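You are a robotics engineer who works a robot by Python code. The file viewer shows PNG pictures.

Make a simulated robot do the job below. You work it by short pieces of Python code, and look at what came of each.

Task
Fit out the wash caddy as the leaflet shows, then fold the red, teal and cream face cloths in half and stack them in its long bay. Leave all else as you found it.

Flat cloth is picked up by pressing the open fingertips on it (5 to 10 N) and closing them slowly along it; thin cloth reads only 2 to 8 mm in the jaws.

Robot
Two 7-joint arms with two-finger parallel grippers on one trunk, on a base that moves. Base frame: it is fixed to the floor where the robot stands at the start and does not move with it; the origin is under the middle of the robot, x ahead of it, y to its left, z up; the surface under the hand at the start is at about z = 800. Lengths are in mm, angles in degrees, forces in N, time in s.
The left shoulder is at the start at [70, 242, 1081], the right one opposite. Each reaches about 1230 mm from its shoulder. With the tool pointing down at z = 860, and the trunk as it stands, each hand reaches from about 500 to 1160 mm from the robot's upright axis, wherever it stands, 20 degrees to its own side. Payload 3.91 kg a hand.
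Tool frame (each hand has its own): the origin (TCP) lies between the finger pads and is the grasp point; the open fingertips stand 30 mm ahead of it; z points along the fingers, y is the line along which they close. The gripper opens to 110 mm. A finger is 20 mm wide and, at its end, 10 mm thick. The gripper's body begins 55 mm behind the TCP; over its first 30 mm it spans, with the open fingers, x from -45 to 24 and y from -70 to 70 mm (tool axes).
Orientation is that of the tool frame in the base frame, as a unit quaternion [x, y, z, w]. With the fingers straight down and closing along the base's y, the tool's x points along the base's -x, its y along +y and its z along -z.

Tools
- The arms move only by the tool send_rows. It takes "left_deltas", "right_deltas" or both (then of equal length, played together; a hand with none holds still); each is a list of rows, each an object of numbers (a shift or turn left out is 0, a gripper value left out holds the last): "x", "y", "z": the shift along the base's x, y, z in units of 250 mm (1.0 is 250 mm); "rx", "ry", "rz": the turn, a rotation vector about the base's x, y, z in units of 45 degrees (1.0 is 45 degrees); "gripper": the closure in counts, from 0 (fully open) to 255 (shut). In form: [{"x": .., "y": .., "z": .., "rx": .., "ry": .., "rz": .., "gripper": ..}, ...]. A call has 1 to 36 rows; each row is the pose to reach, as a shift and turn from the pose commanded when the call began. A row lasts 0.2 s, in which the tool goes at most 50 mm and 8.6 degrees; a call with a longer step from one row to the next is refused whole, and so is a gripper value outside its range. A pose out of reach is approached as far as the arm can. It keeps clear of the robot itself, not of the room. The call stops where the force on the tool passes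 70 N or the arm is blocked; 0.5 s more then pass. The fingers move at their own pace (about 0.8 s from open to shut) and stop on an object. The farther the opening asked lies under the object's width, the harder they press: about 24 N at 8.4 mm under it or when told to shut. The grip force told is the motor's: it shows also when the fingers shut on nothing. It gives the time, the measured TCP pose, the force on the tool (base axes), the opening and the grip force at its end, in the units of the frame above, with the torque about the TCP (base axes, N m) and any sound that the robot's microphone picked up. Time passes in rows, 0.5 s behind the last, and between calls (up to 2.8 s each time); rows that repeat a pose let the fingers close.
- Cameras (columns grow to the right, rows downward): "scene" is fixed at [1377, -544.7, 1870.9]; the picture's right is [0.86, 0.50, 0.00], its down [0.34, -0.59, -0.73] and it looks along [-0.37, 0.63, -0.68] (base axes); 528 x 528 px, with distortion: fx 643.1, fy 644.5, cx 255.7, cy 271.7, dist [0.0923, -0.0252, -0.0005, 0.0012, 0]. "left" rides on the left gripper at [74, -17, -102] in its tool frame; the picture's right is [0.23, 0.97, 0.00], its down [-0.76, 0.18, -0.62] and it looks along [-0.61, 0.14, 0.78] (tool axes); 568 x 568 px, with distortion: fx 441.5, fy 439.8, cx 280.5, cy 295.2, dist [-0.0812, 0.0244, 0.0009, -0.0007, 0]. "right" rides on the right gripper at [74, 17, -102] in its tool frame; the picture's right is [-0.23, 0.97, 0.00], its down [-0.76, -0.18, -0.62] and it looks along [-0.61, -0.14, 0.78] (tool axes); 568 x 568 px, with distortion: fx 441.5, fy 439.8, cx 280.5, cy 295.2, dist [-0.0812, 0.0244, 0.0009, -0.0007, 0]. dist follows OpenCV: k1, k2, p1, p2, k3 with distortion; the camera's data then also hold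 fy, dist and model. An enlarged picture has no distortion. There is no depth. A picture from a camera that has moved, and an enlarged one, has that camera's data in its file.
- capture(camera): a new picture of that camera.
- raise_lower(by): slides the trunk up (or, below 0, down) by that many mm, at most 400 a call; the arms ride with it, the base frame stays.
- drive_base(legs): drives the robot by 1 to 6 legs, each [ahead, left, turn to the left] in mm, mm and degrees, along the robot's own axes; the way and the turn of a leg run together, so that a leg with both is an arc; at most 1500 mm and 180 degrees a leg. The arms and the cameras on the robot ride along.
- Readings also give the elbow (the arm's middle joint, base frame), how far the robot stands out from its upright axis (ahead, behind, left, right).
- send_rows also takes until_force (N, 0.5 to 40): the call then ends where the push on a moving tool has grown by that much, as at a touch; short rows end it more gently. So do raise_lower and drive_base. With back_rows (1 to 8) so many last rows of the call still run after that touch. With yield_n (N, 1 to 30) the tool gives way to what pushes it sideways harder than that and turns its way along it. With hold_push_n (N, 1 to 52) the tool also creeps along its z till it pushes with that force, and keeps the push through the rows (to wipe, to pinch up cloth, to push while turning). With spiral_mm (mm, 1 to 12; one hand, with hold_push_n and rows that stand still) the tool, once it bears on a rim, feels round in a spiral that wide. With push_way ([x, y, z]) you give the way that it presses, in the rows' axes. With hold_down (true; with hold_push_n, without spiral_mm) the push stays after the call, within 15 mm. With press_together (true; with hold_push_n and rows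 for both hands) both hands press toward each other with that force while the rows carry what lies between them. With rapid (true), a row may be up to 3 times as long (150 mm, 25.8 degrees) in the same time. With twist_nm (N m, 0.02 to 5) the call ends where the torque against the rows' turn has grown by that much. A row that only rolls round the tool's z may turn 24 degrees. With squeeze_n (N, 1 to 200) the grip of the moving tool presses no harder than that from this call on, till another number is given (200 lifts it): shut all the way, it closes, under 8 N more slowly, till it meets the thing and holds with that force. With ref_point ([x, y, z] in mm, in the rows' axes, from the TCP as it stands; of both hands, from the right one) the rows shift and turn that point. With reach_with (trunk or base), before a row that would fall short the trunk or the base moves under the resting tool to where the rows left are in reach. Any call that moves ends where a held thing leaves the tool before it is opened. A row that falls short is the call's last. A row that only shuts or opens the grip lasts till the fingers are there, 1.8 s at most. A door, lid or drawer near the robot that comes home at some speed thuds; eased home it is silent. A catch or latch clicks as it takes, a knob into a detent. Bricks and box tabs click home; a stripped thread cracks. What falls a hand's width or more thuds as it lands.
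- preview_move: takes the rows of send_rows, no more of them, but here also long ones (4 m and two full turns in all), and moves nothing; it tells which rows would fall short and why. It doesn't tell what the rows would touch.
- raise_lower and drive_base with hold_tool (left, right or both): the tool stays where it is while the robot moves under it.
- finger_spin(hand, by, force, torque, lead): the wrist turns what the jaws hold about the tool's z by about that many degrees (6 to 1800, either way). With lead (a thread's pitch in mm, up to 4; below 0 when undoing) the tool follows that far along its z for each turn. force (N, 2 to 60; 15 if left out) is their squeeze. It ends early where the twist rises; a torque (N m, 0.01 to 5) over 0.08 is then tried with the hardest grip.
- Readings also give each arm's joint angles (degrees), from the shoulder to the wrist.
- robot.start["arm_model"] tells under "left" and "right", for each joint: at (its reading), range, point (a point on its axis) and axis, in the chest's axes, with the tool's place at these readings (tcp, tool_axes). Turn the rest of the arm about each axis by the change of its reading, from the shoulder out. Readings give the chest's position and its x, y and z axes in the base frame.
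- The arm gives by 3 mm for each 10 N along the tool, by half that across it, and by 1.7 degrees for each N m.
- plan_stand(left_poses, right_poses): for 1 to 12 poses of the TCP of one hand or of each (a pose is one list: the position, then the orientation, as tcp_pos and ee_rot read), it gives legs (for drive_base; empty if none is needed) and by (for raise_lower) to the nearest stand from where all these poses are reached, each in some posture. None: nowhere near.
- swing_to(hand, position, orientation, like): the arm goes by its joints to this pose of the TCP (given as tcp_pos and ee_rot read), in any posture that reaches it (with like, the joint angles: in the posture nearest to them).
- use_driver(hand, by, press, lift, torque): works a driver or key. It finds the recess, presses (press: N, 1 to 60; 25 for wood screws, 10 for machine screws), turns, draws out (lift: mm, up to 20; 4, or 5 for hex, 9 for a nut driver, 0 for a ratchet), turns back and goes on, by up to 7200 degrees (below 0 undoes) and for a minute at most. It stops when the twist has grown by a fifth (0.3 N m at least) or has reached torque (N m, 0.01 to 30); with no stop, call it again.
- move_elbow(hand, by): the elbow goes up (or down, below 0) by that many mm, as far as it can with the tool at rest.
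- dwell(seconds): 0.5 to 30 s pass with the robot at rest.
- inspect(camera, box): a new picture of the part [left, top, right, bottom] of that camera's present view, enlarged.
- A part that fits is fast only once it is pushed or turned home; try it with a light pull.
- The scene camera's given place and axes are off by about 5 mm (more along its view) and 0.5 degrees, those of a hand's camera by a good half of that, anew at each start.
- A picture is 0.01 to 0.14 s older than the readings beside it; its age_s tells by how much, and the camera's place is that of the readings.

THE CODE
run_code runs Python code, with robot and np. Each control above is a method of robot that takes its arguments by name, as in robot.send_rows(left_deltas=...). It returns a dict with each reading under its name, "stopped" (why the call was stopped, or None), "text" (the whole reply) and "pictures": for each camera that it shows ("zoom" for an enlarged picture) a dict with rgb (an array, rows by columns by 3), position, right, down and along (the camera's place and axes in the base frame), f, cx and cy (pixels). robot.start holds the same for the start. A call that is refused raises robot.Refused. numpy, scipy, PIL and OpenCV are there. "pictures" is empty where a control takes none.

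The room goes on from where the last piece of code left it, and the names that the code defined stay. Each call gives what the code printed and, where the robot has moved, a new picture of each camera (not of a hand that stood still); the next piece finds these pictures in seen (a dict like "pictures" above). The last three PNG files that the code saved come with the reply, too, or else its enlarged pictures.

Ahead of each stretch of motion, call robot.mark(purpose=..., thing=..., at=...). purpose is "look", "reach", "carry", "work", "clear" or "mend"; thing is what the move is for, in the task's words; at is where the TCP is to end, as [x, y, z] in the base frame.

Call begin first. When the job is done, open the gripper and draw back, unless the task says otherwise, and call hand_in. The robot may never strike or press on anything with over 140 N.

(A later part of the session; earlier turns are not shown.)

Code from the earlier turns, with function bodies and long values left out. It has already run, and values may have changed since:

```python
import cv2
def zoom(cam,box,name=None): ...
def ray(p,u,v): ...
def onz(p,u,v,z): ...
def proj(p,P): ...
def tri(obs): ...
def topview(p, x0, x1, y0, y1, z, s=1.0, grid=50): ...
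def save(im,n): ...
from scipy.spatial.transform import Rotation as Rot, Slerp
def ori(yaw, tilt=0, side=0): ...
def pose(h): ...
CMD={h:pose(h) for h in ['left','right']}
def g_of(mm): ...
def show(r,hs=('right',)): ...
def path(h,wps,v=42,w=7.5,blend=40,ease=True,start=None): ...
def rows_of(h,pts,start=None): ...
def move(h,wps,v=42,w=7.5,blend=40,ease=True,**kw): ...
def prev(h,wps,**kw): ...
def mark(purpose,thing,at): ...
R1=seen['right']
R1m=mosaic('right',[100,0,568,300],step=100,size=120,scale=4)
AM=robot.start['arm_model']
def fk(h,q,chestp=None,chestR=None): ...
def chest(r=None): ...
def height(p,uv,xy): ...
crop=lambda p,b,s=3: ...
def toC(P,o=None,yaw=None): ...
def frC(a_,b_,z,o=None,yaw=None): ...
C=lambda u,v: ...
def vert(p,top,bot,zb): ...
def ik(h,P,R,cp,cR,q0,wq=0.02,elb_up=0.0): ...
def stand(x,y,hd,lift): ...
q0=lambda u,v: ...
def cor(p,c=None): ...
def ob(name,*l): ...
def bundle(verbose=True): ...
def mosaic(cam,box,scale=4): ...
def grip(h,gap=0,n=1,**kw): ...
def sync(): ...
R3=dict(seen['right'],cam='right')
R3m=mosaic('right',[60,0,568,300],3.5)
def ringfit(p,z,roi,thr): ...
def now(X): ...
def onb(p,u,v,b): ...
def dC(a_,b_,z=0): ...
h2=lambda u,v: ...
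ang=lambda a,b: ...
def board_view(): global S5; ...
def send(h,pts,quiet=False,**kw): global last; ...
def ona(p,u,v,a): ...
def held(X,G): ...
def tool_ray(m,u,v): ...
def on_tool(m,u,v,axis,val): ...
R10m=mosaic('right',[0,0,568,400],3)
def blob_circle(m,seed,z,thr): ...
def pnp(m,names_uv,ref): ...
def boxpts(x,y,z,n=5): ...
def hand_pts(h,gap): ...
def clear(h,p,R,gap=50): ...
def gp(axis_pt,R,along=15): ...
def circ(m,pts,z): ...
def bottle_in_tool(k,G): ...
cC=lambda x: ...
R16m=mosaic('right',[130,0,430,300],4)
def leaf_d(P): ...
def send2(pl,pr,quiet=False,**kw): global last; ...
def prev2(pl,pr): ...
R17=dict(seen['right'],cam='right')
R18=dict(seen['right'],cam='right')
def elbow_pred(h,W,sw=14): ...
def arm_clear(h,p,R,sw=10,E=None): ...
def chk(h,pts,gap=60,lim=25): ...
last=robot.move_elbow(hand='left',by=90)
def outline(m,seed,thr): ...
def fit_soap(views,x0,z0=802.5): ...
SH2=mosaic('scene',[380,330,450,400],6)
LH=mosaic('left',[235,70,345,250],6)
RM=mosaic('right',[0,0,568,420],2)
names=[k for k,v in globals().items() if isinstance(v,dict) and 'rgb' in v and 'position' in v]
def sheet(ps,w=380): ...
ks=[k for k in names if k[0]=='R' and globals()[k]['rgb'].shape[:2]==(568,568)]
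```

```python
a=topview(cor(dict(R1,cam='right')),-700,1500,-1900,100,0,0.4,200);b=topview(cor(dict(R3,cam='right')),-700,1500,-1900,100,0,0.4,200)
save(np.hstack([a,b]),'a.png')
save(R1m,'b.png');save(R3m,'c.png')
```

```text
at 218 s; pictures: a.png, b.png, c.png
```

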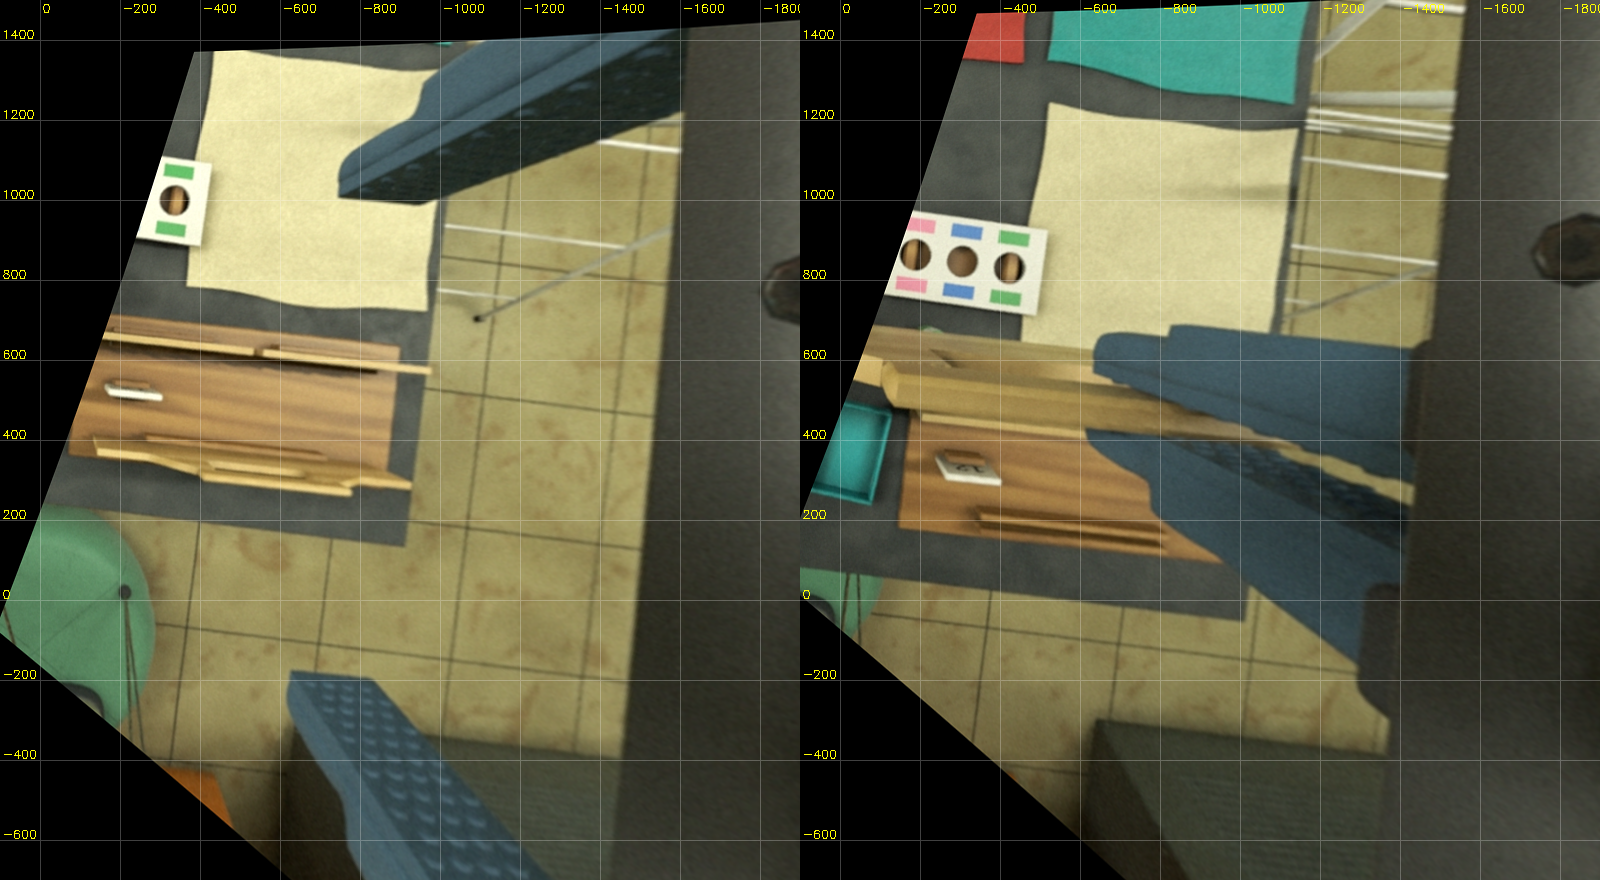

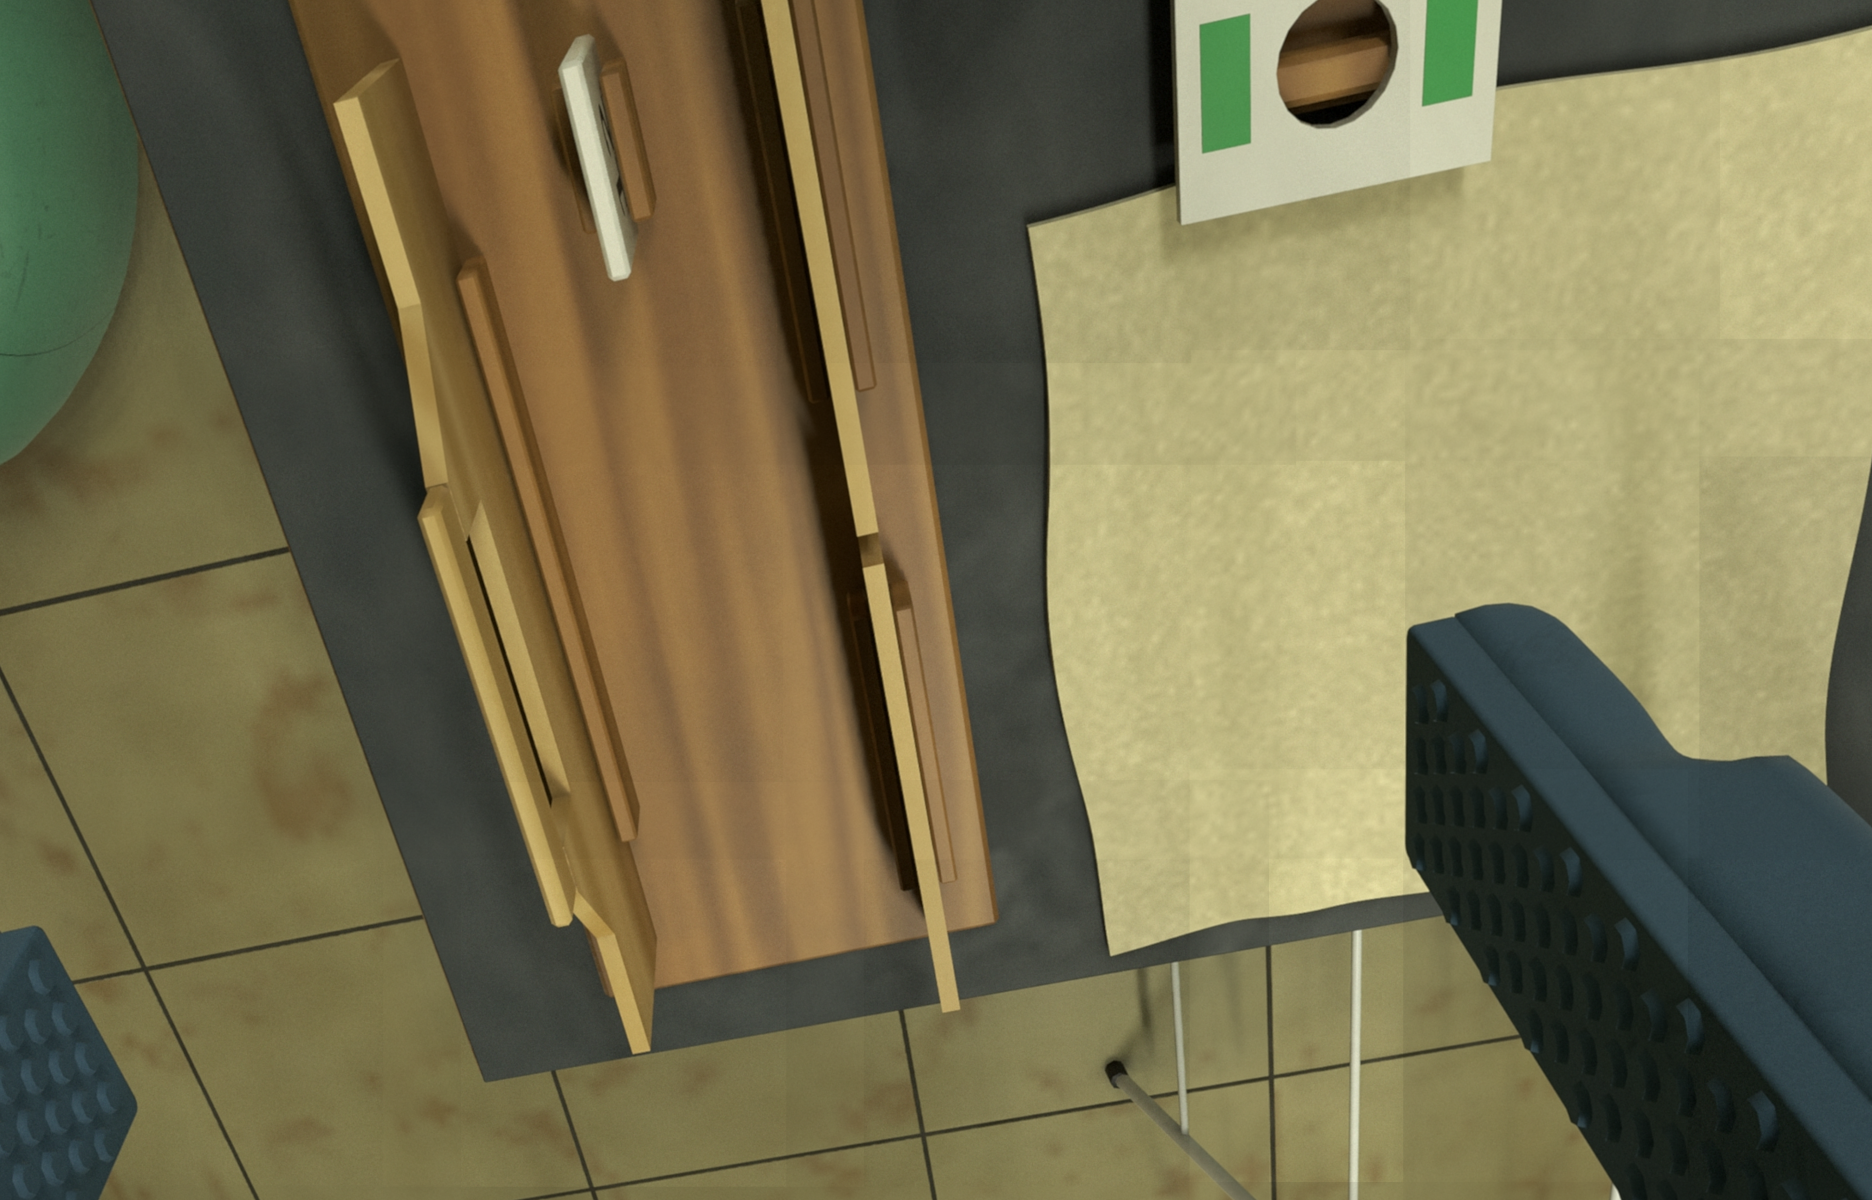

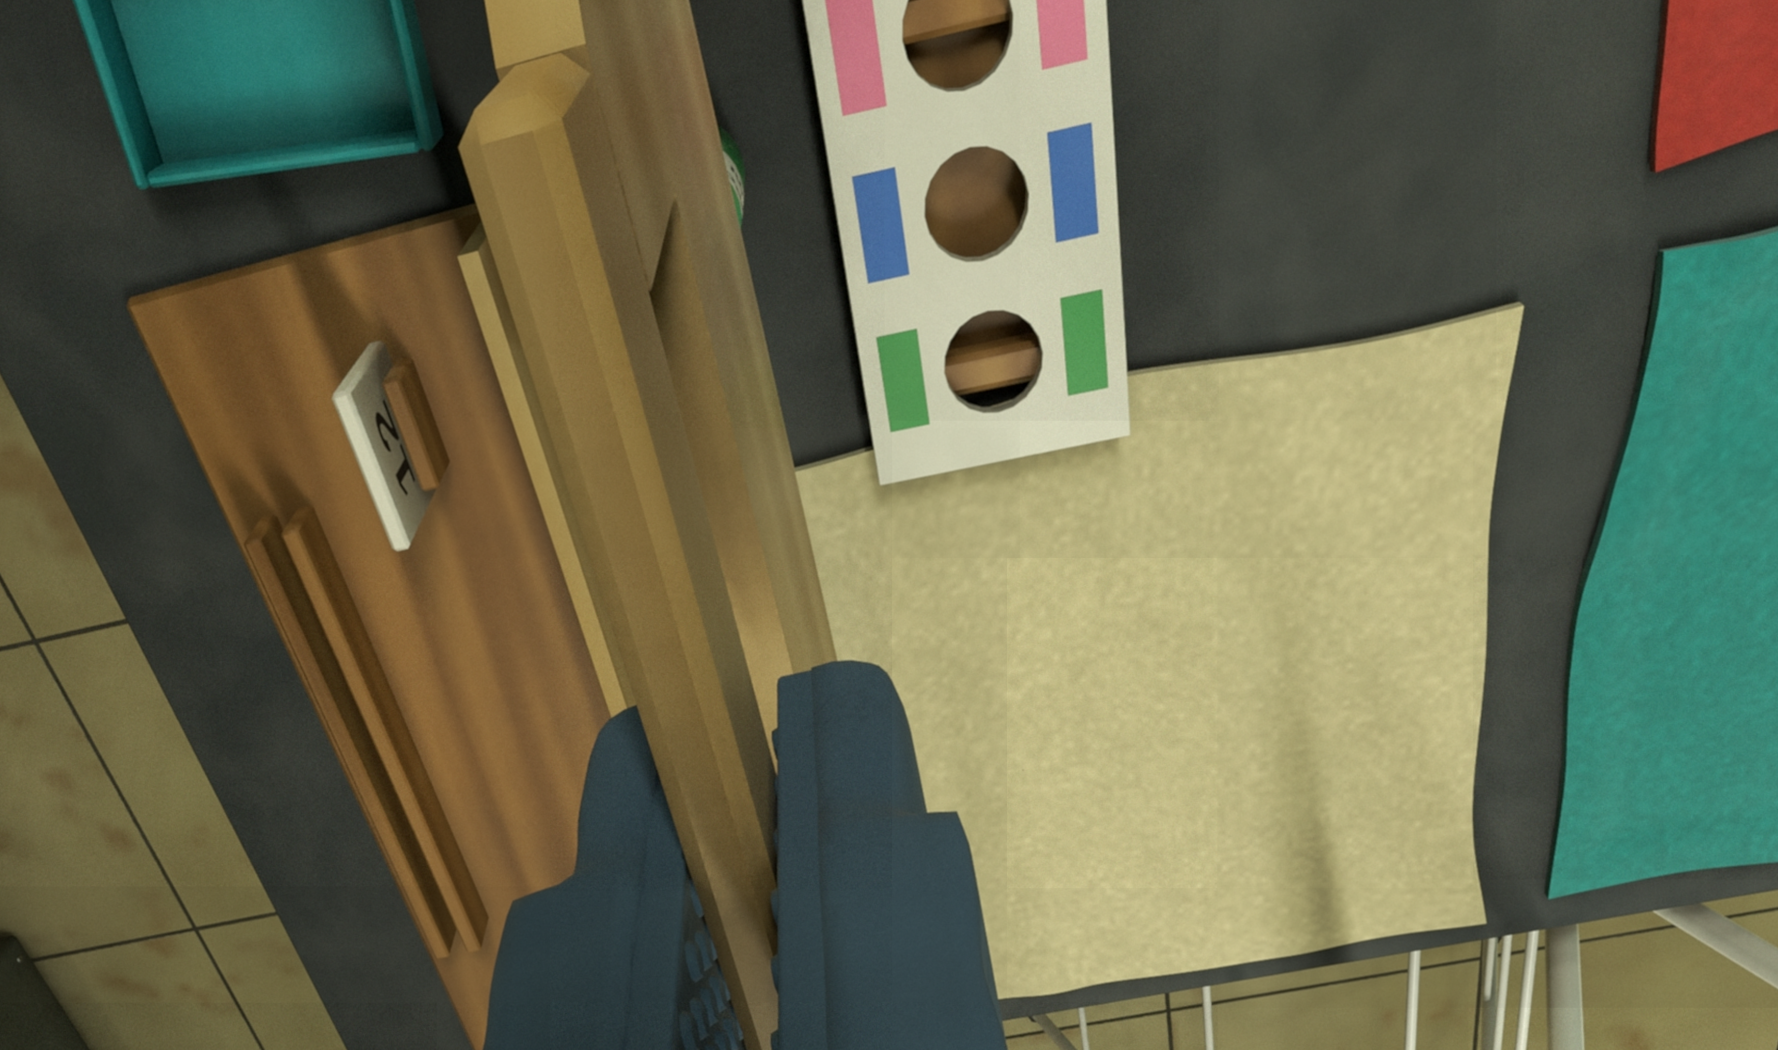

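```python
save(np.hstack([crop(R17,(0,0,160,420),3),crop(R18,(0,0,160,420),3)]),'a.png')
save(R10m,'b.png');save(R16m,'c.png')
```

```text
at 218 s; pictures: a.png, b.png, c.png
```

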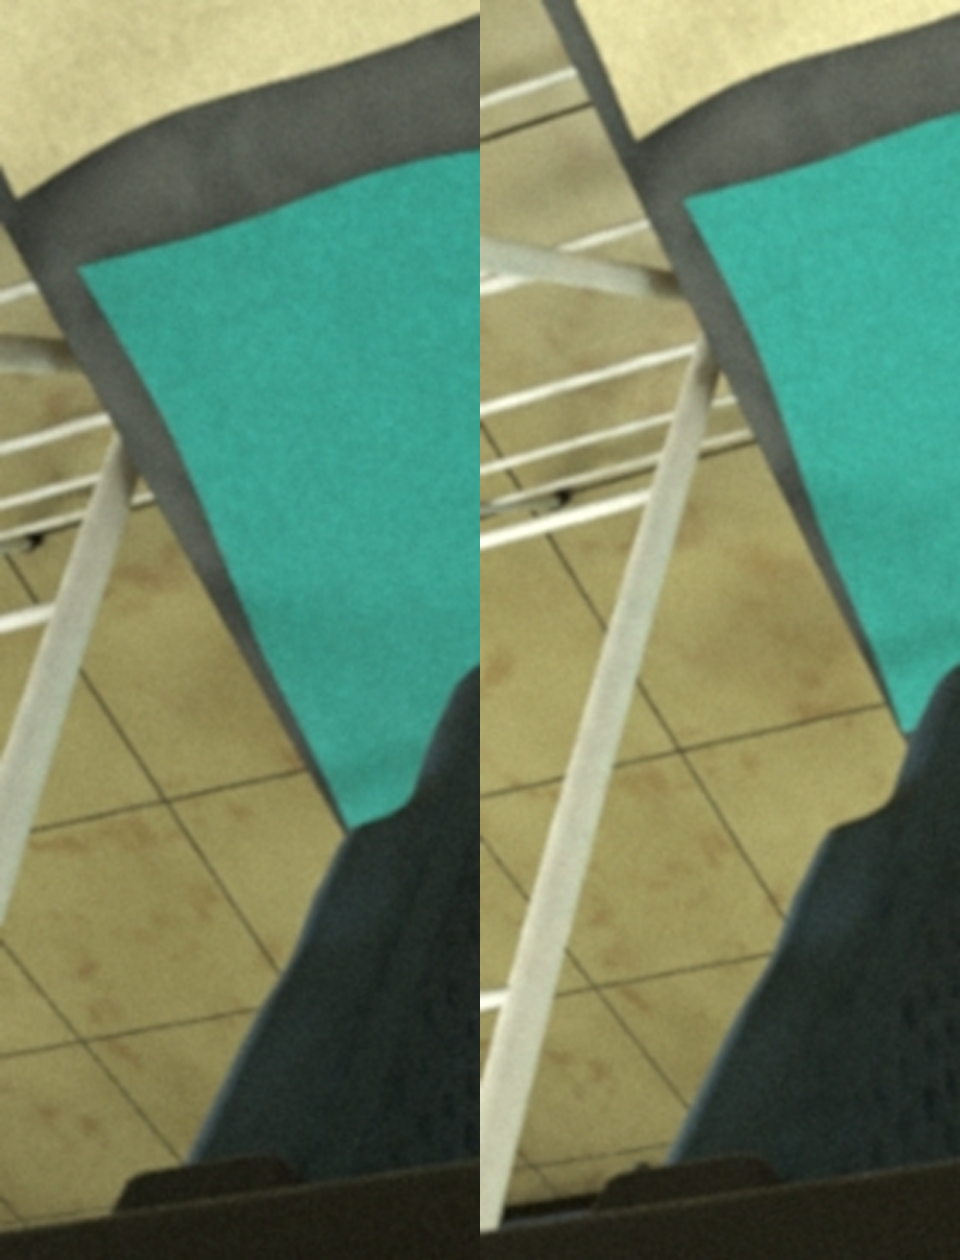

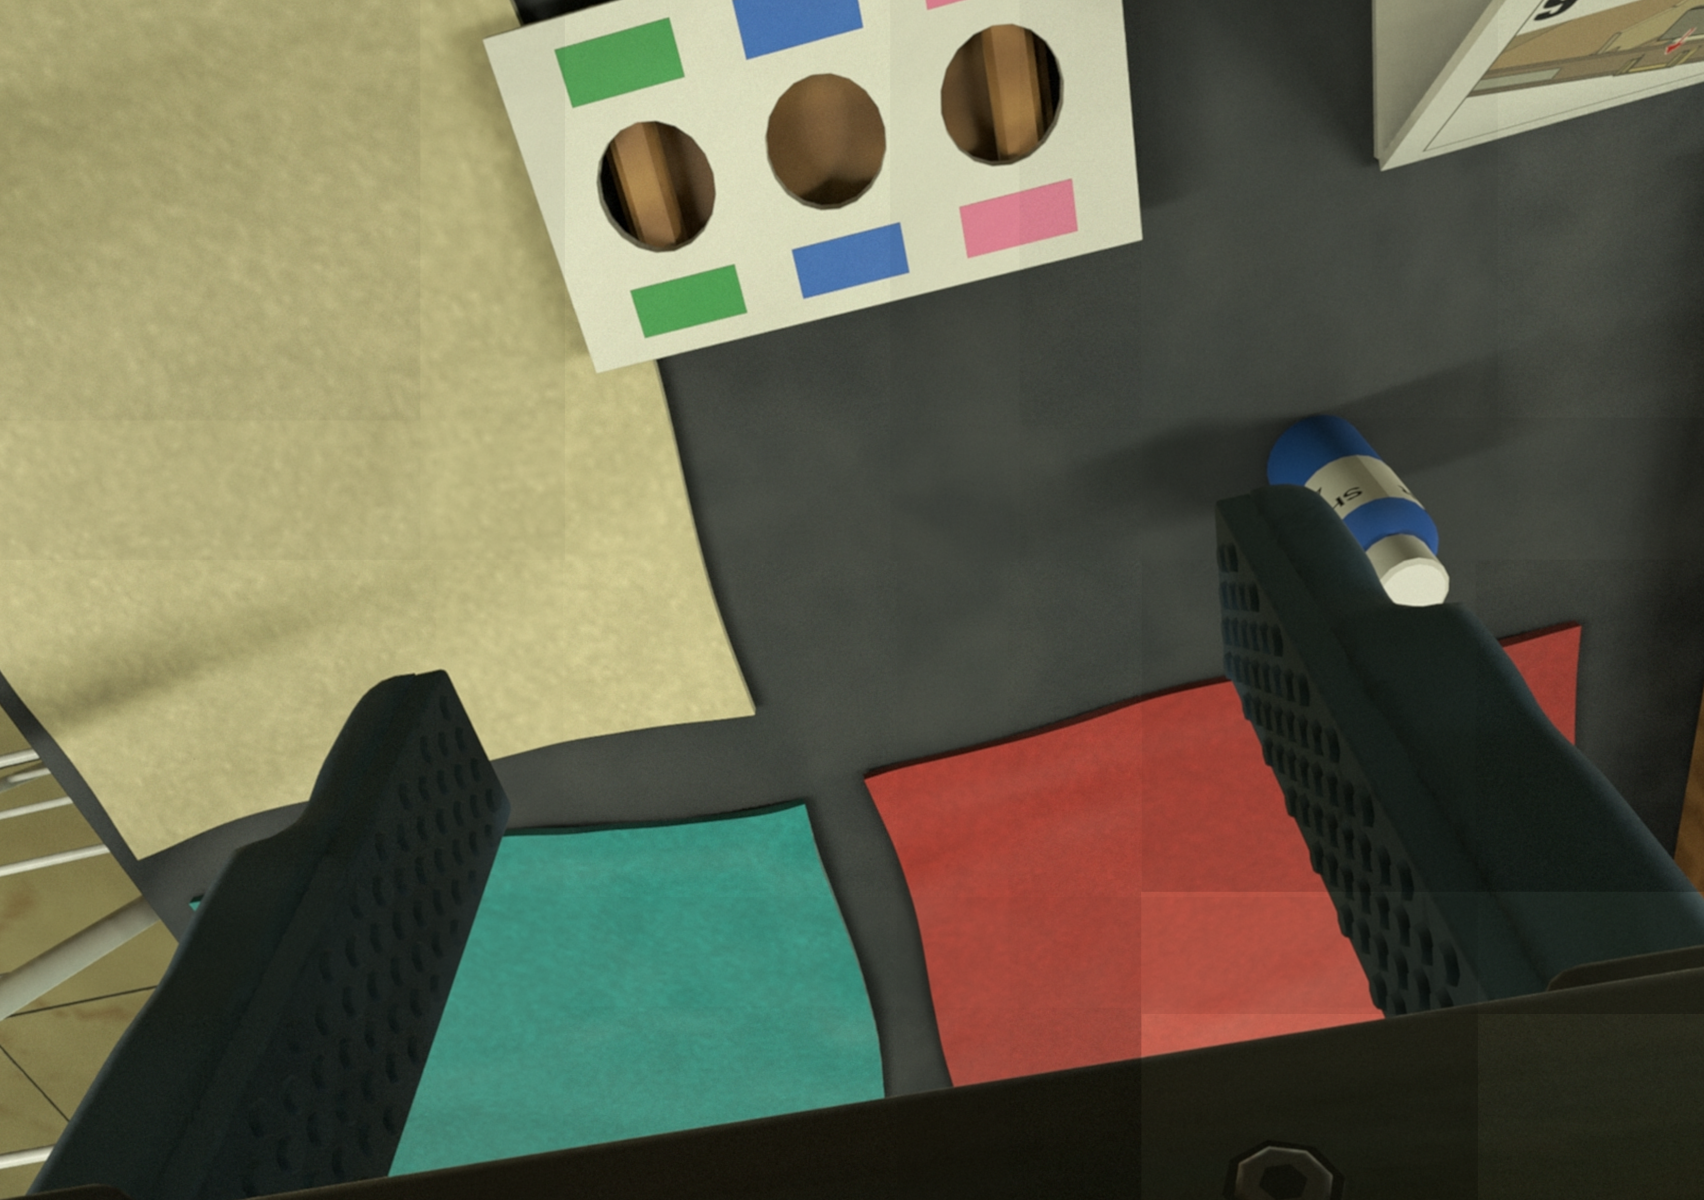

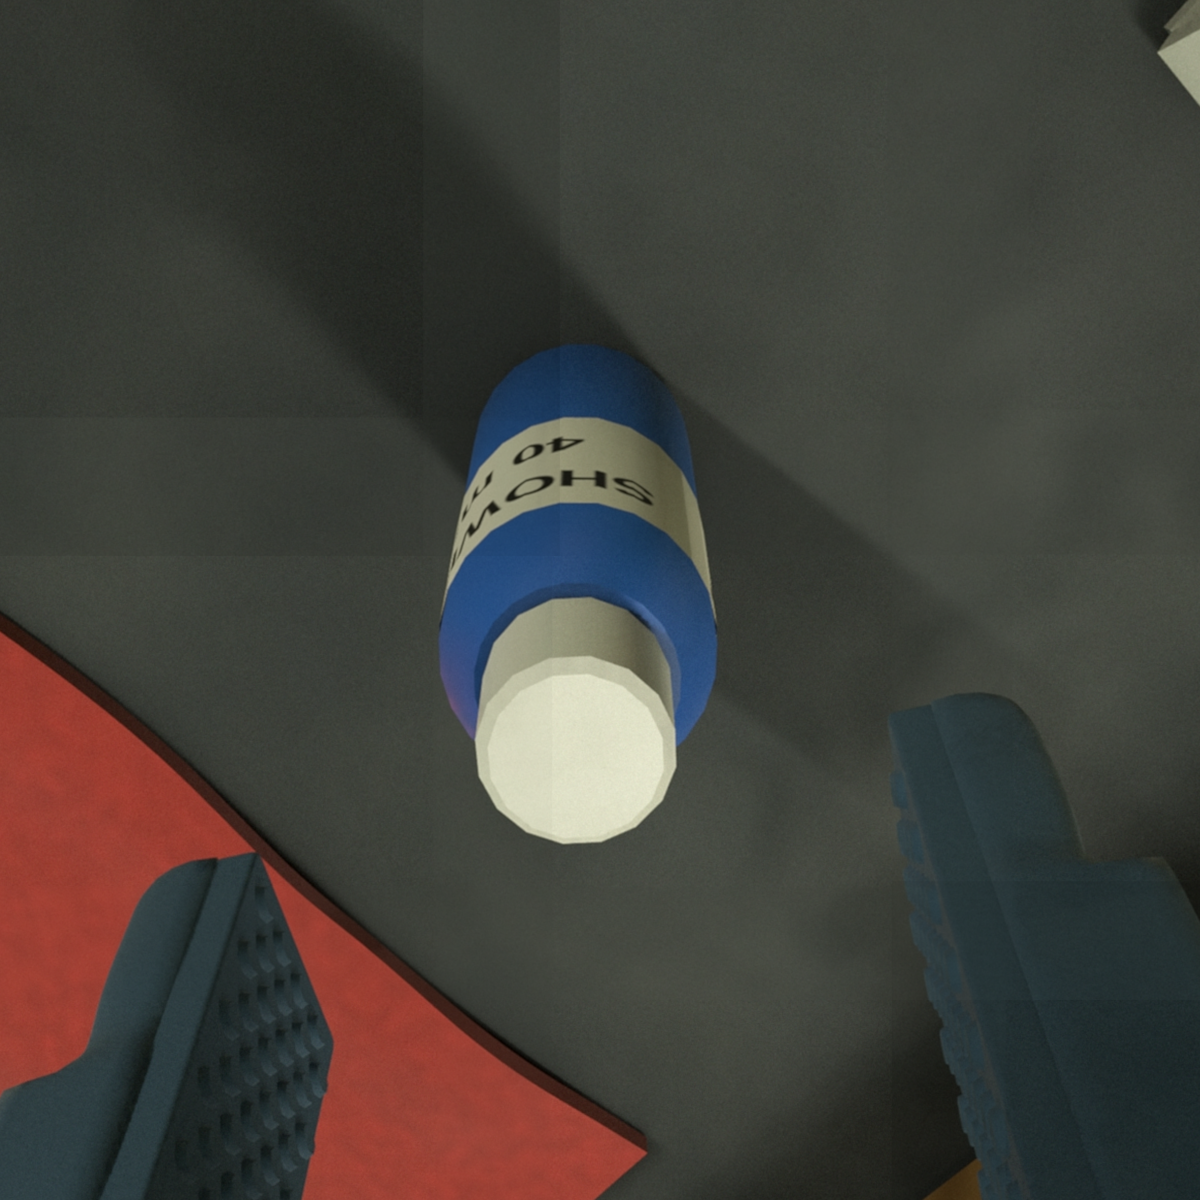

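```python
c17=cor(dict(R17,cam='right'));c18=cor(dict(R18,cam='right'));c10=cor(R10m);c3=cor(R3m)
t3=lambda u,v,o=0:((u-o+.5)/3-.5,(v+.5)/3-.5)
print('bar joint',tri([(c17,*t3(62,612)),(c18,*t3(662,500,480))]))
print('far foot',onz(c18,*t3(560,500,480),10))
def plane(p,a,b):
    o,d1=ray(p,*a);o,d2=ray(p,*b);n=np.cross(d1,d2);return o,n/np.linalg.norm(n)
def online(pl,p,uv):
    o,d=ray(p,*uv);return o+d*((pl[0]-o)@pl[1])/(d@pl[1])
pl=plane(c18,t3(712,360,480),t3(490,1170,480))
print('tube far',[online(pl,c3,uv) for uv in [(1680,915),(1778,975)]])
pl2=plane(c18,t3(680,286,480),t3(485,249,480))
print('tube near',[online(pl2,c3,uv) for uv in [(1562,930),(1566,1045)]],[online(pl2,c10,uv) for uv in [(150,908),(0,1000)]])
c16=cor(R16m)
for z in (805,806,807,808):print(z,onz(c16,648,1152,z),onz(c16,645,1136,802.5))
print(tri([(c16,648,1152),(c10,1581,628),(cor(dict(R18,cam='right')),0,0)][:2]))
```

```text
bar joint (array([1065.15, -535.73,  826.48]), [1.1, 1.1])
far foot [ 1178.74 -1153.15    10.  ]
tube far [array([1091.95, -632.46,  643.22]), array([1121.48, -650.73,  687.96])]
tube near [array([ 990.72, -520.95,  758.9 ]), array([ 963.62, -516.87,  835.77])] [array([ 989.73, -521.49,  760.55]), array([ 957.21, -516.12,  853.6 ])]
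805 [1040.38   55.72  805.  ] [1039.34   54.4   802.5 ]
806 [1039.77   55.25  806.  ] [1039.34   54.4   802.5 ]
807 [1039.16   54.79  807.  ] [1039.34   54.4   802.5 ]
808 [1038.55   54.32  808.  ] [1039.34   54.4   802.5 ]
(array([1037.24,   53.33,  810.24]), [0.1, 0.1])
at 218 s; pictures: none, as the robot has not moved
```

```python
np.set_printoptions(precision=1,suppress=True)
SM=mosaic('scene',[0,380,420,528],3)
ZC=806.5
X0,X1,Y0,Y1,sc=660,1320,-540,90,1.6
def tv(p): return topview(p,X0,X1,Y0,Y1,ZC,sc,0)
ims={k:tv(v) for k,v in dict(RM=cor(RM),R17=c17,R3=c3,R1=cor(R1m),R10=c10,SM=cor(SM)).items()}
def masks(im):
    r,g,b=[im[...,i].astype(float) for i in range(3)]
    return dict(red=(r>1.7*g)&(r>90),teal=(g>1.6*r)&(g>80),cream=(r>140)&(g>135)&(b>0.55*r)&(b<0.85*r))
out=np.zeros_like(ims['RM'])+30
cols=dict(RM=(255,255,255),R17=(255,255,0),R3=(0,255,255),R1=(255,0,255),R10=(0,255,0),SM=(255,100,0))
for k,im in ims.items():
    for c,mk in masks(im).items():
        mk=cv2.morphologyEx(mk.astype(np.uint8),cv2.MORPH_OPEN,np.ones((3,3)))
        cs,_=cv2.findContours(mk,cv2.RETR_EXTERNAL,cv2.CHAIN_APPROX_NONE)
        cs=[x for x in cs if cv2.contourArea(x)>3000]
        cv2.drawContours(out,cs,-1,cols[k],1)
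for x in range(700,1320,50): cv2.putText(out,str(x),(2,int((X1-x)*sc)+3),0,0.35,(200,200,200),1)
for y in range(-500,90,50): cv2.putText(out,str(y),(int((Y1-y)*sc)-10,10),0,0.35,(200,200,200),1)
save(out,'a.png')
```

```text
at 218 s; pictures: a.png
```

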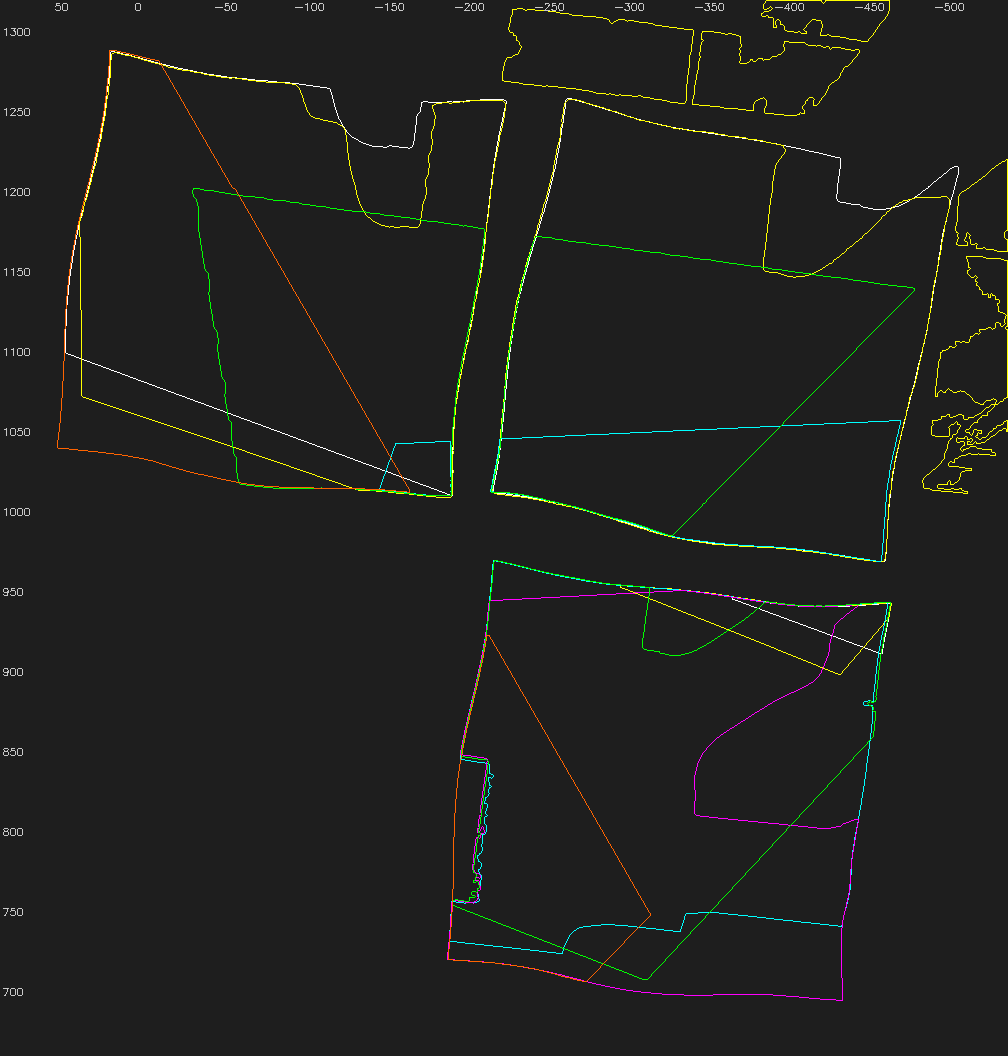

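```python
PIN=dict(red=((1161,22),(1134.6,-185.7),-7.4),teal=((1132.5,-254),(1098.4,-451),-10.2),cream=((842.4,-219.5),(819.8,-426.3),-6.5))
# drying rack: two members + bars running to the right
zz=np.linspace(700,1450,31)
near=np.stack([990-0.35*(zz-759),-521+0.114*0.35*(zz-759),zz],1)
far=np.stack([1065+0.35*(zz-826),-535.7-0.114*0.35*(zz-826),zz],1)
RK=np.vstack([near+np.array([-0.114,-1,0])*s for s in range(0,500,25)]+[far+np.array([-0.114,-1,0])*s for s in range(0,500,25)])
from scipy.spatial import cKDTree
RKT=cKDTree(RK)
def rack_d(P): return RKT.query(P)[0]-8
def stand(bx,by,hd,dz):
    cp,cR=chest();b=np.array(last['robot x, y, heading']);Rz=Rot.from_euler('z',hd-b[2],degrees=True).as_matrix()
    return Rz@(cp-[b[0],b[1],0])+[bx,by,dz],Rz@cR
def armgeo(h,p,R,st,sw):
    cp,cR=st;S=cp+cR@np.array(AM[h]['point'][1]);W=p-R.as_matrix()[:,2]*190;v=W-S;d=np.linalg.norm(v);u=v/d;a,b=542,500.5
    t=(a*a-b*b+d*d)/(2*d);rad=np.sqrt(max(a*a-t*t,0));hh=np.cross([0,0,1],u);hh/=np.linalg.norm(hh);up=np.cross(u,hh)
    if h=='right':hh=-hh
    E=S+u*t+rad*(np.cos(np.radians(sw))*hh+np.sin(np.radians(sw))*up)
    t=np.linspace(0,1,15)[:,None]
    P=np.vstack([W+(E-W)*t,E+(S-E)*t,W,R.apply(hand_pts(h,46))+p]);r=np.r_[42+20*t[:,0],np.full(15,65),57,np.zeros(len(P)-31)]
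    return P,r,d,E
def both(pl,Rl,pr,Rr,st,swl=18,swr=12,tag=''):
    A,ra,dl,El=armgeo('left',np.array(pl,float),Rl,st,swl);B,rb,dr,Er=armgeo('right',np.array(pr,float),Rr,st,swr)
    D=(np.linalg.norm(A[:,None]-B[None],axis=2)-ra[:,None]-rb[None]).min()
    res=dict(dl=dl,dr=dr,leafL=(leaf_d(A)-ra).min(),leafR=(leaf_d(B)-rb).min(),rack=(rack_d(B)-rb).min(),mutual=D)
    if tag: print(tag,{k:int(v) for k,v in res.items()},El.round(),Er.round())
    return res
for st_ in [(211,152,-22,-110),(211,152,-20,-130),(211,152,-25,-140),(205,120,-18,-110)]:
    st=stand(*st_);print(st_)
    for k,(a,b,yw) in PIN.items():
        for swr in (12,35): both((*a,834),ori(yw-90),(*b,834),ori(yw-90),st,swr=swr,tag=k+str(swr))
    both(frC(253,150,1005),ori(-187),frC(45,150,1005),ori(-187),st,tag='bay0')
    both(frC(253,42,850),ori(-187),frC(45,42,850),ori(-187),st,tag='bay1')
```

```text
(211, 152, -22, -110)
red12 {'dl': 890, 'dr': 981, 'leafL': 105, 'leafR': 264, 'rack': 158, 'mutual': 64} [ 906.  403. 1225.] [ 679. -320. 1180.]
red35 {'dl': 890, 'dr': 981, 'leafL': 105, 'leafR': 264, 'rack': 164, 'mutual': 64} [ 906.  403. 1225.] [ 697. -294. 1242.]
teal12 {'dl': 1000, 'dr': 1004, 'leafL': 77, 'leafR': 375, 'rack': 13, 'mutual': 55} [ 863.  133. 1190.] [ 622. -418. 1174.]
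teal35 {'dl': 1000, 'dr': 1004, 'leafL': 77, 'leafR': 371, 'rack': 20, 'mutual': 55} [ 863.  133. 1190.] [ 642. -402. 1223.]
cream12 {'dl': 776, 'dr': 750, 'leafL': 105, 'leafR': 338, 'rack': 45, 'mutual': 63} [ 899.  226. 1244.] [ 392. -607. 1212.]
cream35 {'dl': 776, 'dr': 750, 'leafL': 105, 'leafR': 338, 'rack': 45, 'mutual': 63} [ 899.  226. 1244.] [ 458. -576. 1336.]
bay0 {'dl': 822, 'dr': 871, 'leafL': 200, 'leafR': 135, 'rack': 268, 'mutual': 35} [ 852.  585. 1333.] [ 728. -164. 1293.]
bay1 {'dl': 859, 'dr': 849, 'leafL': 116, 'leafR': 59, 'rack': 208, 'mutual': 55} [ 890.  492. 1240.] [ 710. -244. 1212.]
(211, 152, -20, -130)
red12 {'dl': 892, 'dr': 968, 'leafL': 93, 'leafR': 264, 'rack': 144, 'mutual': 64} [ 901.  404. 1216.] [ 682. -339. 1174.]
red35 {'dl': 892, 'dr': 968, 'leafL': 93, 'leafR': 264, 'rack': 148, 'mutual': 64} [ 901.  404. 1216.] [ 702. -309. 1243.]
teal12 {'dl': 1003, 'dr': 990, 'leafL': 63, 'leafR': 383, 'rack': 3, 'mutual': 55} [ 855.  132. 1179.] [ 619. -439. 1168.]
teal35 {'dl': 1003, 'dr': 990, 'leafL': 63, 'leafR': 378, 'rack': 11, 'mutual': 55} [ 855.  132. 1179.] [ 642. -420. 1226.]
cream12 {'dl': 778, 'dr': 735, 'leafL': 100, 'leafR': 338, 'rack': 45, 'mutual': 63} [ 893.  231. 1236.] [ 392. -613. 1204.]
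cream35 {'dl': 778, 'dr': 735, 'leafL': 100, 'leafR': 338, 'rack': 45, 'mutual': 63} [ 893.  231. 1236.] [ 457. -580. 1332.]
bay0 {'dl': 827, 'dr': 861, 'leafL': 189, 'leafR': 135, 'rack': 261, 'mutual': 33} [ 847.  584. 1323.] [ 736. -171. 1285.]
bay1 {'dl': 861, 'dr': 835, 'leafL': 104, 'leafR': 59, 'rack': 198, 'mutual': 53} [ 885.  493. 1231.] [ 718. -253. 1205.]
(211, 152, -25, -140)
red12 {'dl': 870, 'dr': 987, 'leafL': 92, 'leafR': 257, 'rack': 170, 'mutual': 64} [ 915.  413. 1216.] [ 671. -311. 1165.]
red35 {'dl': 870, 'dr': 987, 'leafL': 92, 'leafR': 254, 'rack': 177, 'mutual': 64} [ 915.  413. 1216.] [ 687. -286. 1224.]
teal12 {'dl': 980, 'dr': 1009, 'leafL': 70, 'leafR': 366, 'rack': 19, 'mutual': 55} [ 887.  151. 1185.] [ 618. -407. 1157.]
teal35 {'dl': 980, 'dr': 1009, 'leafL': 70, 'leafR': 361, 'rack': 26, 'mutual': 55} [ 887.  151. 1185.] [ 635. -391. 1203.]
cream12 {'dl': 754, 'dr': 752, 'leafL': 105, 'leafR': 338, 'rack': 45, 'mutual': 63} [ 912.  229. 1234.] [ 386. -604. 1199.]
cream35 {'dl': 754, 'dr': 752, 'leafL': 105, 'leafR': 338, 'rack': 45, 'mutual': 63} [ 912.  229. 1234.] [ 446. -570. 1324.]
bay0 {'dl': 808, 'dr': 880, 'leafL': 184, 'leafR': 135, 'rack': 278, 'mutual': 35} [ 852.  589. 1322.] [ 714. -159. 1278.]
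bay1 {'dl': 840, 'dr': 853, 'leafL': 103, 'leafR': 59, 'rack': 217, 'mutual': 56} [ 895.  501. 1231.] [ 698. -242. 1198.]
(205, 120, -18, -110)
red12 {'dl': 900, 'dr': 968, 'leafL': 101, 'leafR': 264, 'rack': 128, 'mutual': 64} [ 885.  389. 1223.] [ 691. -354. 1184.]
red35 {'dl': 900, 'dr': 968, 'leafL': 101, 'leafR': 264, 'rack': 129, 'mutual': 64} [ 885.  389. 1223.] [ 711. -324. 1252.]
teal12 {'dl': 1002, 'dr': 982, 'leafL': 73, 'leafR': 409, 'rack': -10, 'mutual': 55} [ 847.  123. 1189.] [ 623. -468. 1180.]
teal35 {'dl': 1002, 'dr': 982, 'leafL': 73, 'leafR': 405, 'rack': -3, 'mutual': 55} [ 847.  123. 1189.] [ 648. -447. 1242.]
cream12 {'dl': 773, 'dr': 726, 'leafL': 99, 'leafR': 338, 'rack': 45, 'mutual': 63} [ 884.  228. 1245.] [ 408. -639. 1213.]
cream35 {'dl': 773, 'dr': 726, 'leafL': 99, 'leafR': 338, 'rack': 45, 'mutual': 63} [ 884.  228. 1245.] [ 476. -605. 1341.]
bay0 {'dl': 838, 'dr': 875, 'leafL': 198, 'leafR': 135, 'rack': 258, 'mutual': 26} [ 831.  566. 1330.] [ 742. -172. 1293.]
bay1 {'dl': 872, 'dr': 848, 'leafL': 112, 'leafR': 59, 'rack': 192, 'mutual': 47} [ 868.  476. 1238.] [ 727. -255. 1212.]
at 218 s; pictures: none, as the robot has not moved
```

```python
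def sync2(pl,pr):
    n=max(len(pl),len(pr))
    return pl+[pl[-1]]*(n-len(pl)),pr+[pr[-1]]*(n-len(pr))
def chk2(pl,pr,st=None,swl=18,swr=12,preview=True):
    pl,pr=sync2(pl,pr);st=st or chest()
    rs=[both(a[0],a[1],b[0],b[1],st,swl,swr) for a,b in zip(pl,pr)]
    res={k:int((max if k in('dl','dr') else min)(r[k] for r in rs)) for k in rs[0]};print(len(pl),'rows',res)
    ok=True
    if preview:
        r=robot.preview_move(left_deltas=rows_of('left',pl),right_deltas=rows_of('right',pr));ok='every row' in r['text'] and 'short' not in r['text']
        if not ok: print(r['text'])
    return ok and min(res['leafL'],res['leafR'],res['rack'],res['mutual'])>=20
a,b,yw=PIN['red'];Rp=ori(yw-90)
p0=CMD['left'][0]
pl=path('left',[(p0+[0,0,60],None,24),(p0+[-10,-50,170],Rp,46),((*a,1085),Rp,46)],v=[25,40,40],blend=[25,60])
pr=path('right',[((*b,1085),Rp,46)],v=20,w=6.5)
ok=chk2(pl,pr);print(ok,len(pl),len(pr))
if ok:
    mark('reach','red face cloth',(*a,836))
    send2(pl,pr,squeeze_n=200)
```

```text
15 rows {'dl': 1004, 'dr': 858, 'leafL': 145, 'leafR': 366, 'rack': -11, 'mutual': 63}
False 14 15
at 218 s; pictures: scene
```

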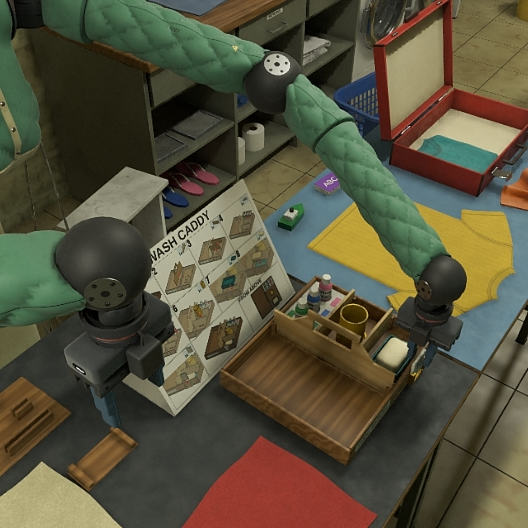

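```python
pl=path('left',[(p0+[0,0,60],None,24),(p0+[-10,-50,170],Rp,46),((*a,1090),Rp,46)],v=[25,40,40],blend=[25,60])
ok=chk('left',pl,46,25)
if ok:
    mark('reach','red face cloth',(*a,836))
    send('left',pl,squeeze_n=200)
    last=robot.drive_base(legs=[[0,0,-23]],hold_tool='both');sync();show(last,('left','right'));print(last['robot x, y, heading'])
```

```text
hand 296 arm 131 reach 946 1004 rows 14
t 221.8 stopped None
left [1161.4   22.9 1089.3] yaw -97.0 zax [0.0, 0.003, -1.0] F [0.5, -0.3, 0.1] M [0.04, 0.06, 0.0] gap 46.0 0.0 J [92.3, 3.8, -107.4, 58.3, 100.7, -76.1, -44.0] elb [823.0, 393.0, 1400.0]
["left joints allow a turn about the tool's z of: [120.0, -220.0]"]
t 225.7 stopped None
left [1161.5   23.3 1089.1] yaw -97.5 zax [-0.004, -0.001, -1.0] F [0.1, -0.8, -0.1] M [0.1, 0.0, 0.0] gap 46.0 0.1 J [96.9, 36.8, -112.3, 79.9, 98.7, -72.8, -33.8] elb [902.0, 442.0, 1429.0]
right [1027.8 -221.1 1269.3] yaw -7.3 zax [-0.001, 0.008, -1.0] F [0.3, 0.9, -0.2] M [-0.12, 0.04, 0.0] gap 60.0 0.0 J [95.7, 23.4, -90.0, 80.3, -85.3, 92.4, -138.8] elb [577.0, -465.0, 1440.0]
[208.0, 151.2, -23.1]
at 226 s; pictures: scene, left
```

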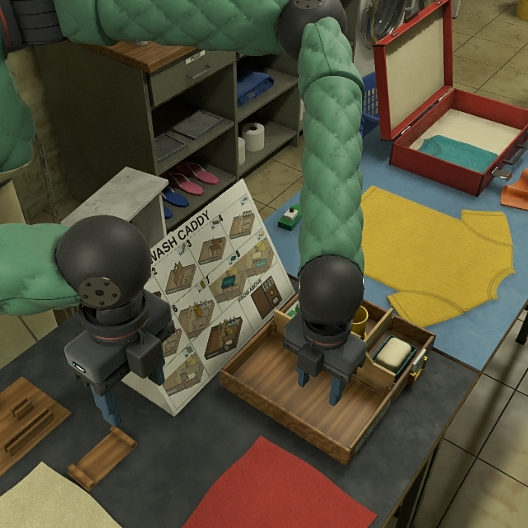

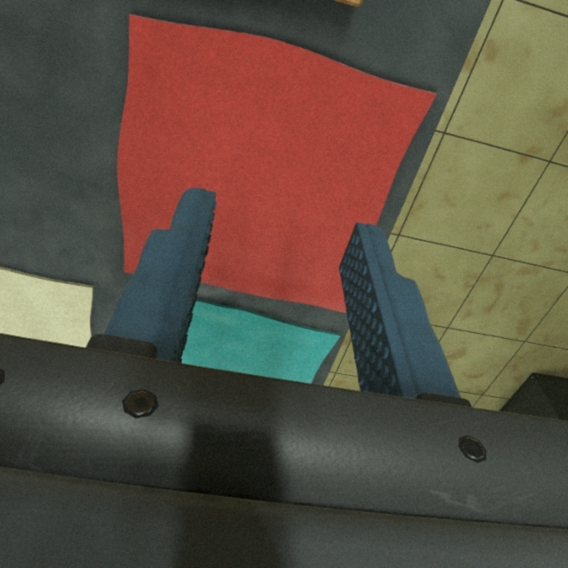

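```python
LR=dict(seen['left'],cam='left');c=cor(LR)
for nm,uv,ref in [('NL',(129.5,14.5),(1040.6,54.4)),('FL',(436.5,93),(1288.1,20.6)),('NR',(124,272),(1009.4,-191.9)),('tealFL',(339.5,334.5),(1258.8,-264.4))]:
    print(nm,onz(c,*uv,ZC),ref)
mark('reach','red face cloth',(*a,836))
last=robot.raise_lower(by=-120);sync();show(last,('left','right'));print(last['chest position'])
pl=path('left',[((*a,872),Rp,46)],v=8)
pr=path('right',[((1120,-190,1000),ori(-80),46),((*b,872),Rp,46)],v=30,w=7,blend=60)
ok=chk2(pl,pr);print(ok,len(pl),len(pr))
```

```text
NL [1041.8   54.6  806.5] (1040.6, 54.4)
FL [1290.4   21.4  806.5] (1288.1, 20.6)
NR [1010.2 -192.1  806.5] (1009.4, -191.9)
tealFL [1258.9 -260.7  806.5] (1258.8, -264.4)
t 227.6 stopped None
left [1160.1   23.7  970.6] yaw -97.5 zax [-0.002, -0.001, -1.0] F [0.2, -0.9, 0.0] M [0.12, 0.01, 0.0] gap 46.0 0.1 J [97.0, 36.8, -112.3, 79.9, 98.7, -72.8, -33.8] elb [902.0, 442.0, 1310.0]
right [1026.6 -220.9 1150.8] yaw -7.3 zax [0.001, 0.008, -1.0] F [0.2, 0.5, 0.0] M [-0.06, 0.02, 0.01] gap 60.0 0.1 J [95.9, 23.4, -90.1, 80.2, -85.1, 92.4, -138.8] elb [577.0, -465.0, 1321.0]
[224.8, 146.5, 1267.8]
16 rows {'dl': 873, 'dr': 975, 'leafL': 118, 'leafR': 275, 'rack': 62, 'mutual': 51}
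True 14 16
at 228 s; pictures: scene, right, left
```

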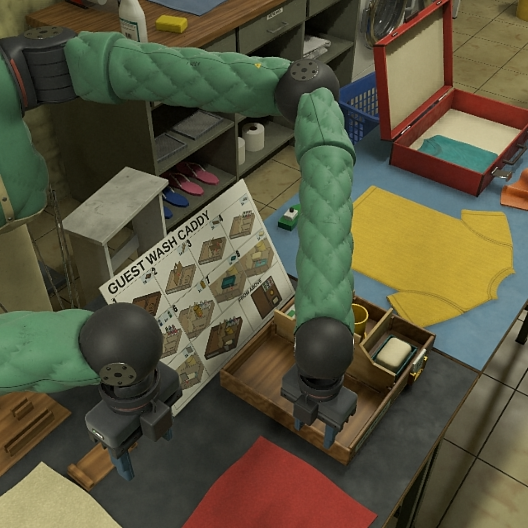

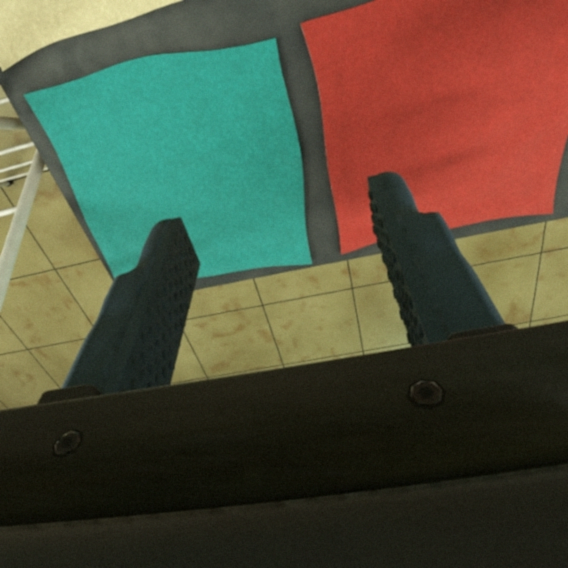

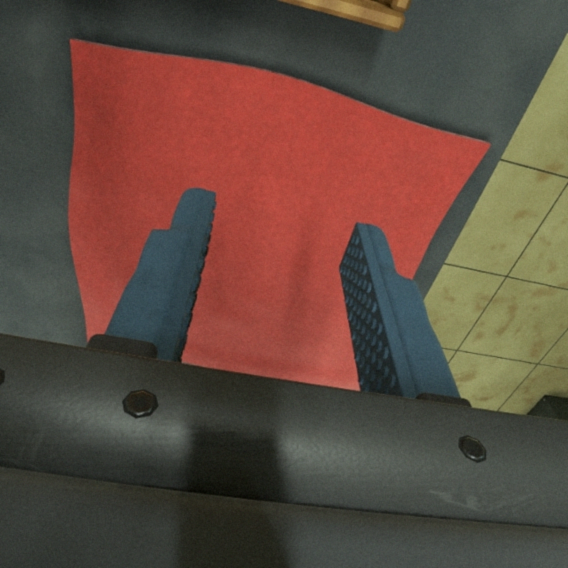

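```python
a=(1162.3,22.0);b=(1135.0,-185.7)
pl=path('left',[((*a,842),Rp,46)],v=9)
pr=path('right',[((1122,-189,990),ori(-85),46),((*b,900),Rp,46),((*b,842),Rp,46)],v=[30,30,22],w=7.5,blend=40)
ok=chk2(pl,pr);print(ok,len(pl),len(pr))
if ok: send2(pl,pr,squeeze_n=200)
```

```text
18 rows {'dl': 882, 'dr': 982, 'leafL': 104, 'leafR': 264, 'rack': 62, 'mutual': 52}
True 16 18
t 232.3 stopped None
left [1162.3   19.9  840.5] yaw -97.5 zax [-0.004, -0.001, -1.0] F [0.2, -0.4, 0.2] M [0.05, 0.01, 0.0] gap 46.0 0.1 J [88.7, 33.7, -114.0, 74.4, 95.5, -65.5, -34.7] elb [907.0, 413.0, 1243.0]
right [1135.6 -187.2  840.2] yaw -97.1 zax [0.0, 0.0, -1.0] F [-0.3, 0.4, -0.1] M [-0.05, -0.05, 0.0] gap 46.0 0.0 J [79.0, 6.5, -97.1, 50.4, -93.6, 76.1, -61.0] elb [659.0, -331.0, 1161.0]
["left joints allow a turn about the tool's z of: [130.0, -210.0]", "right joints allow a turn about the tool's z of: [230.0, -100.0]"]
at 232 s; pictures: scene, right, left
```

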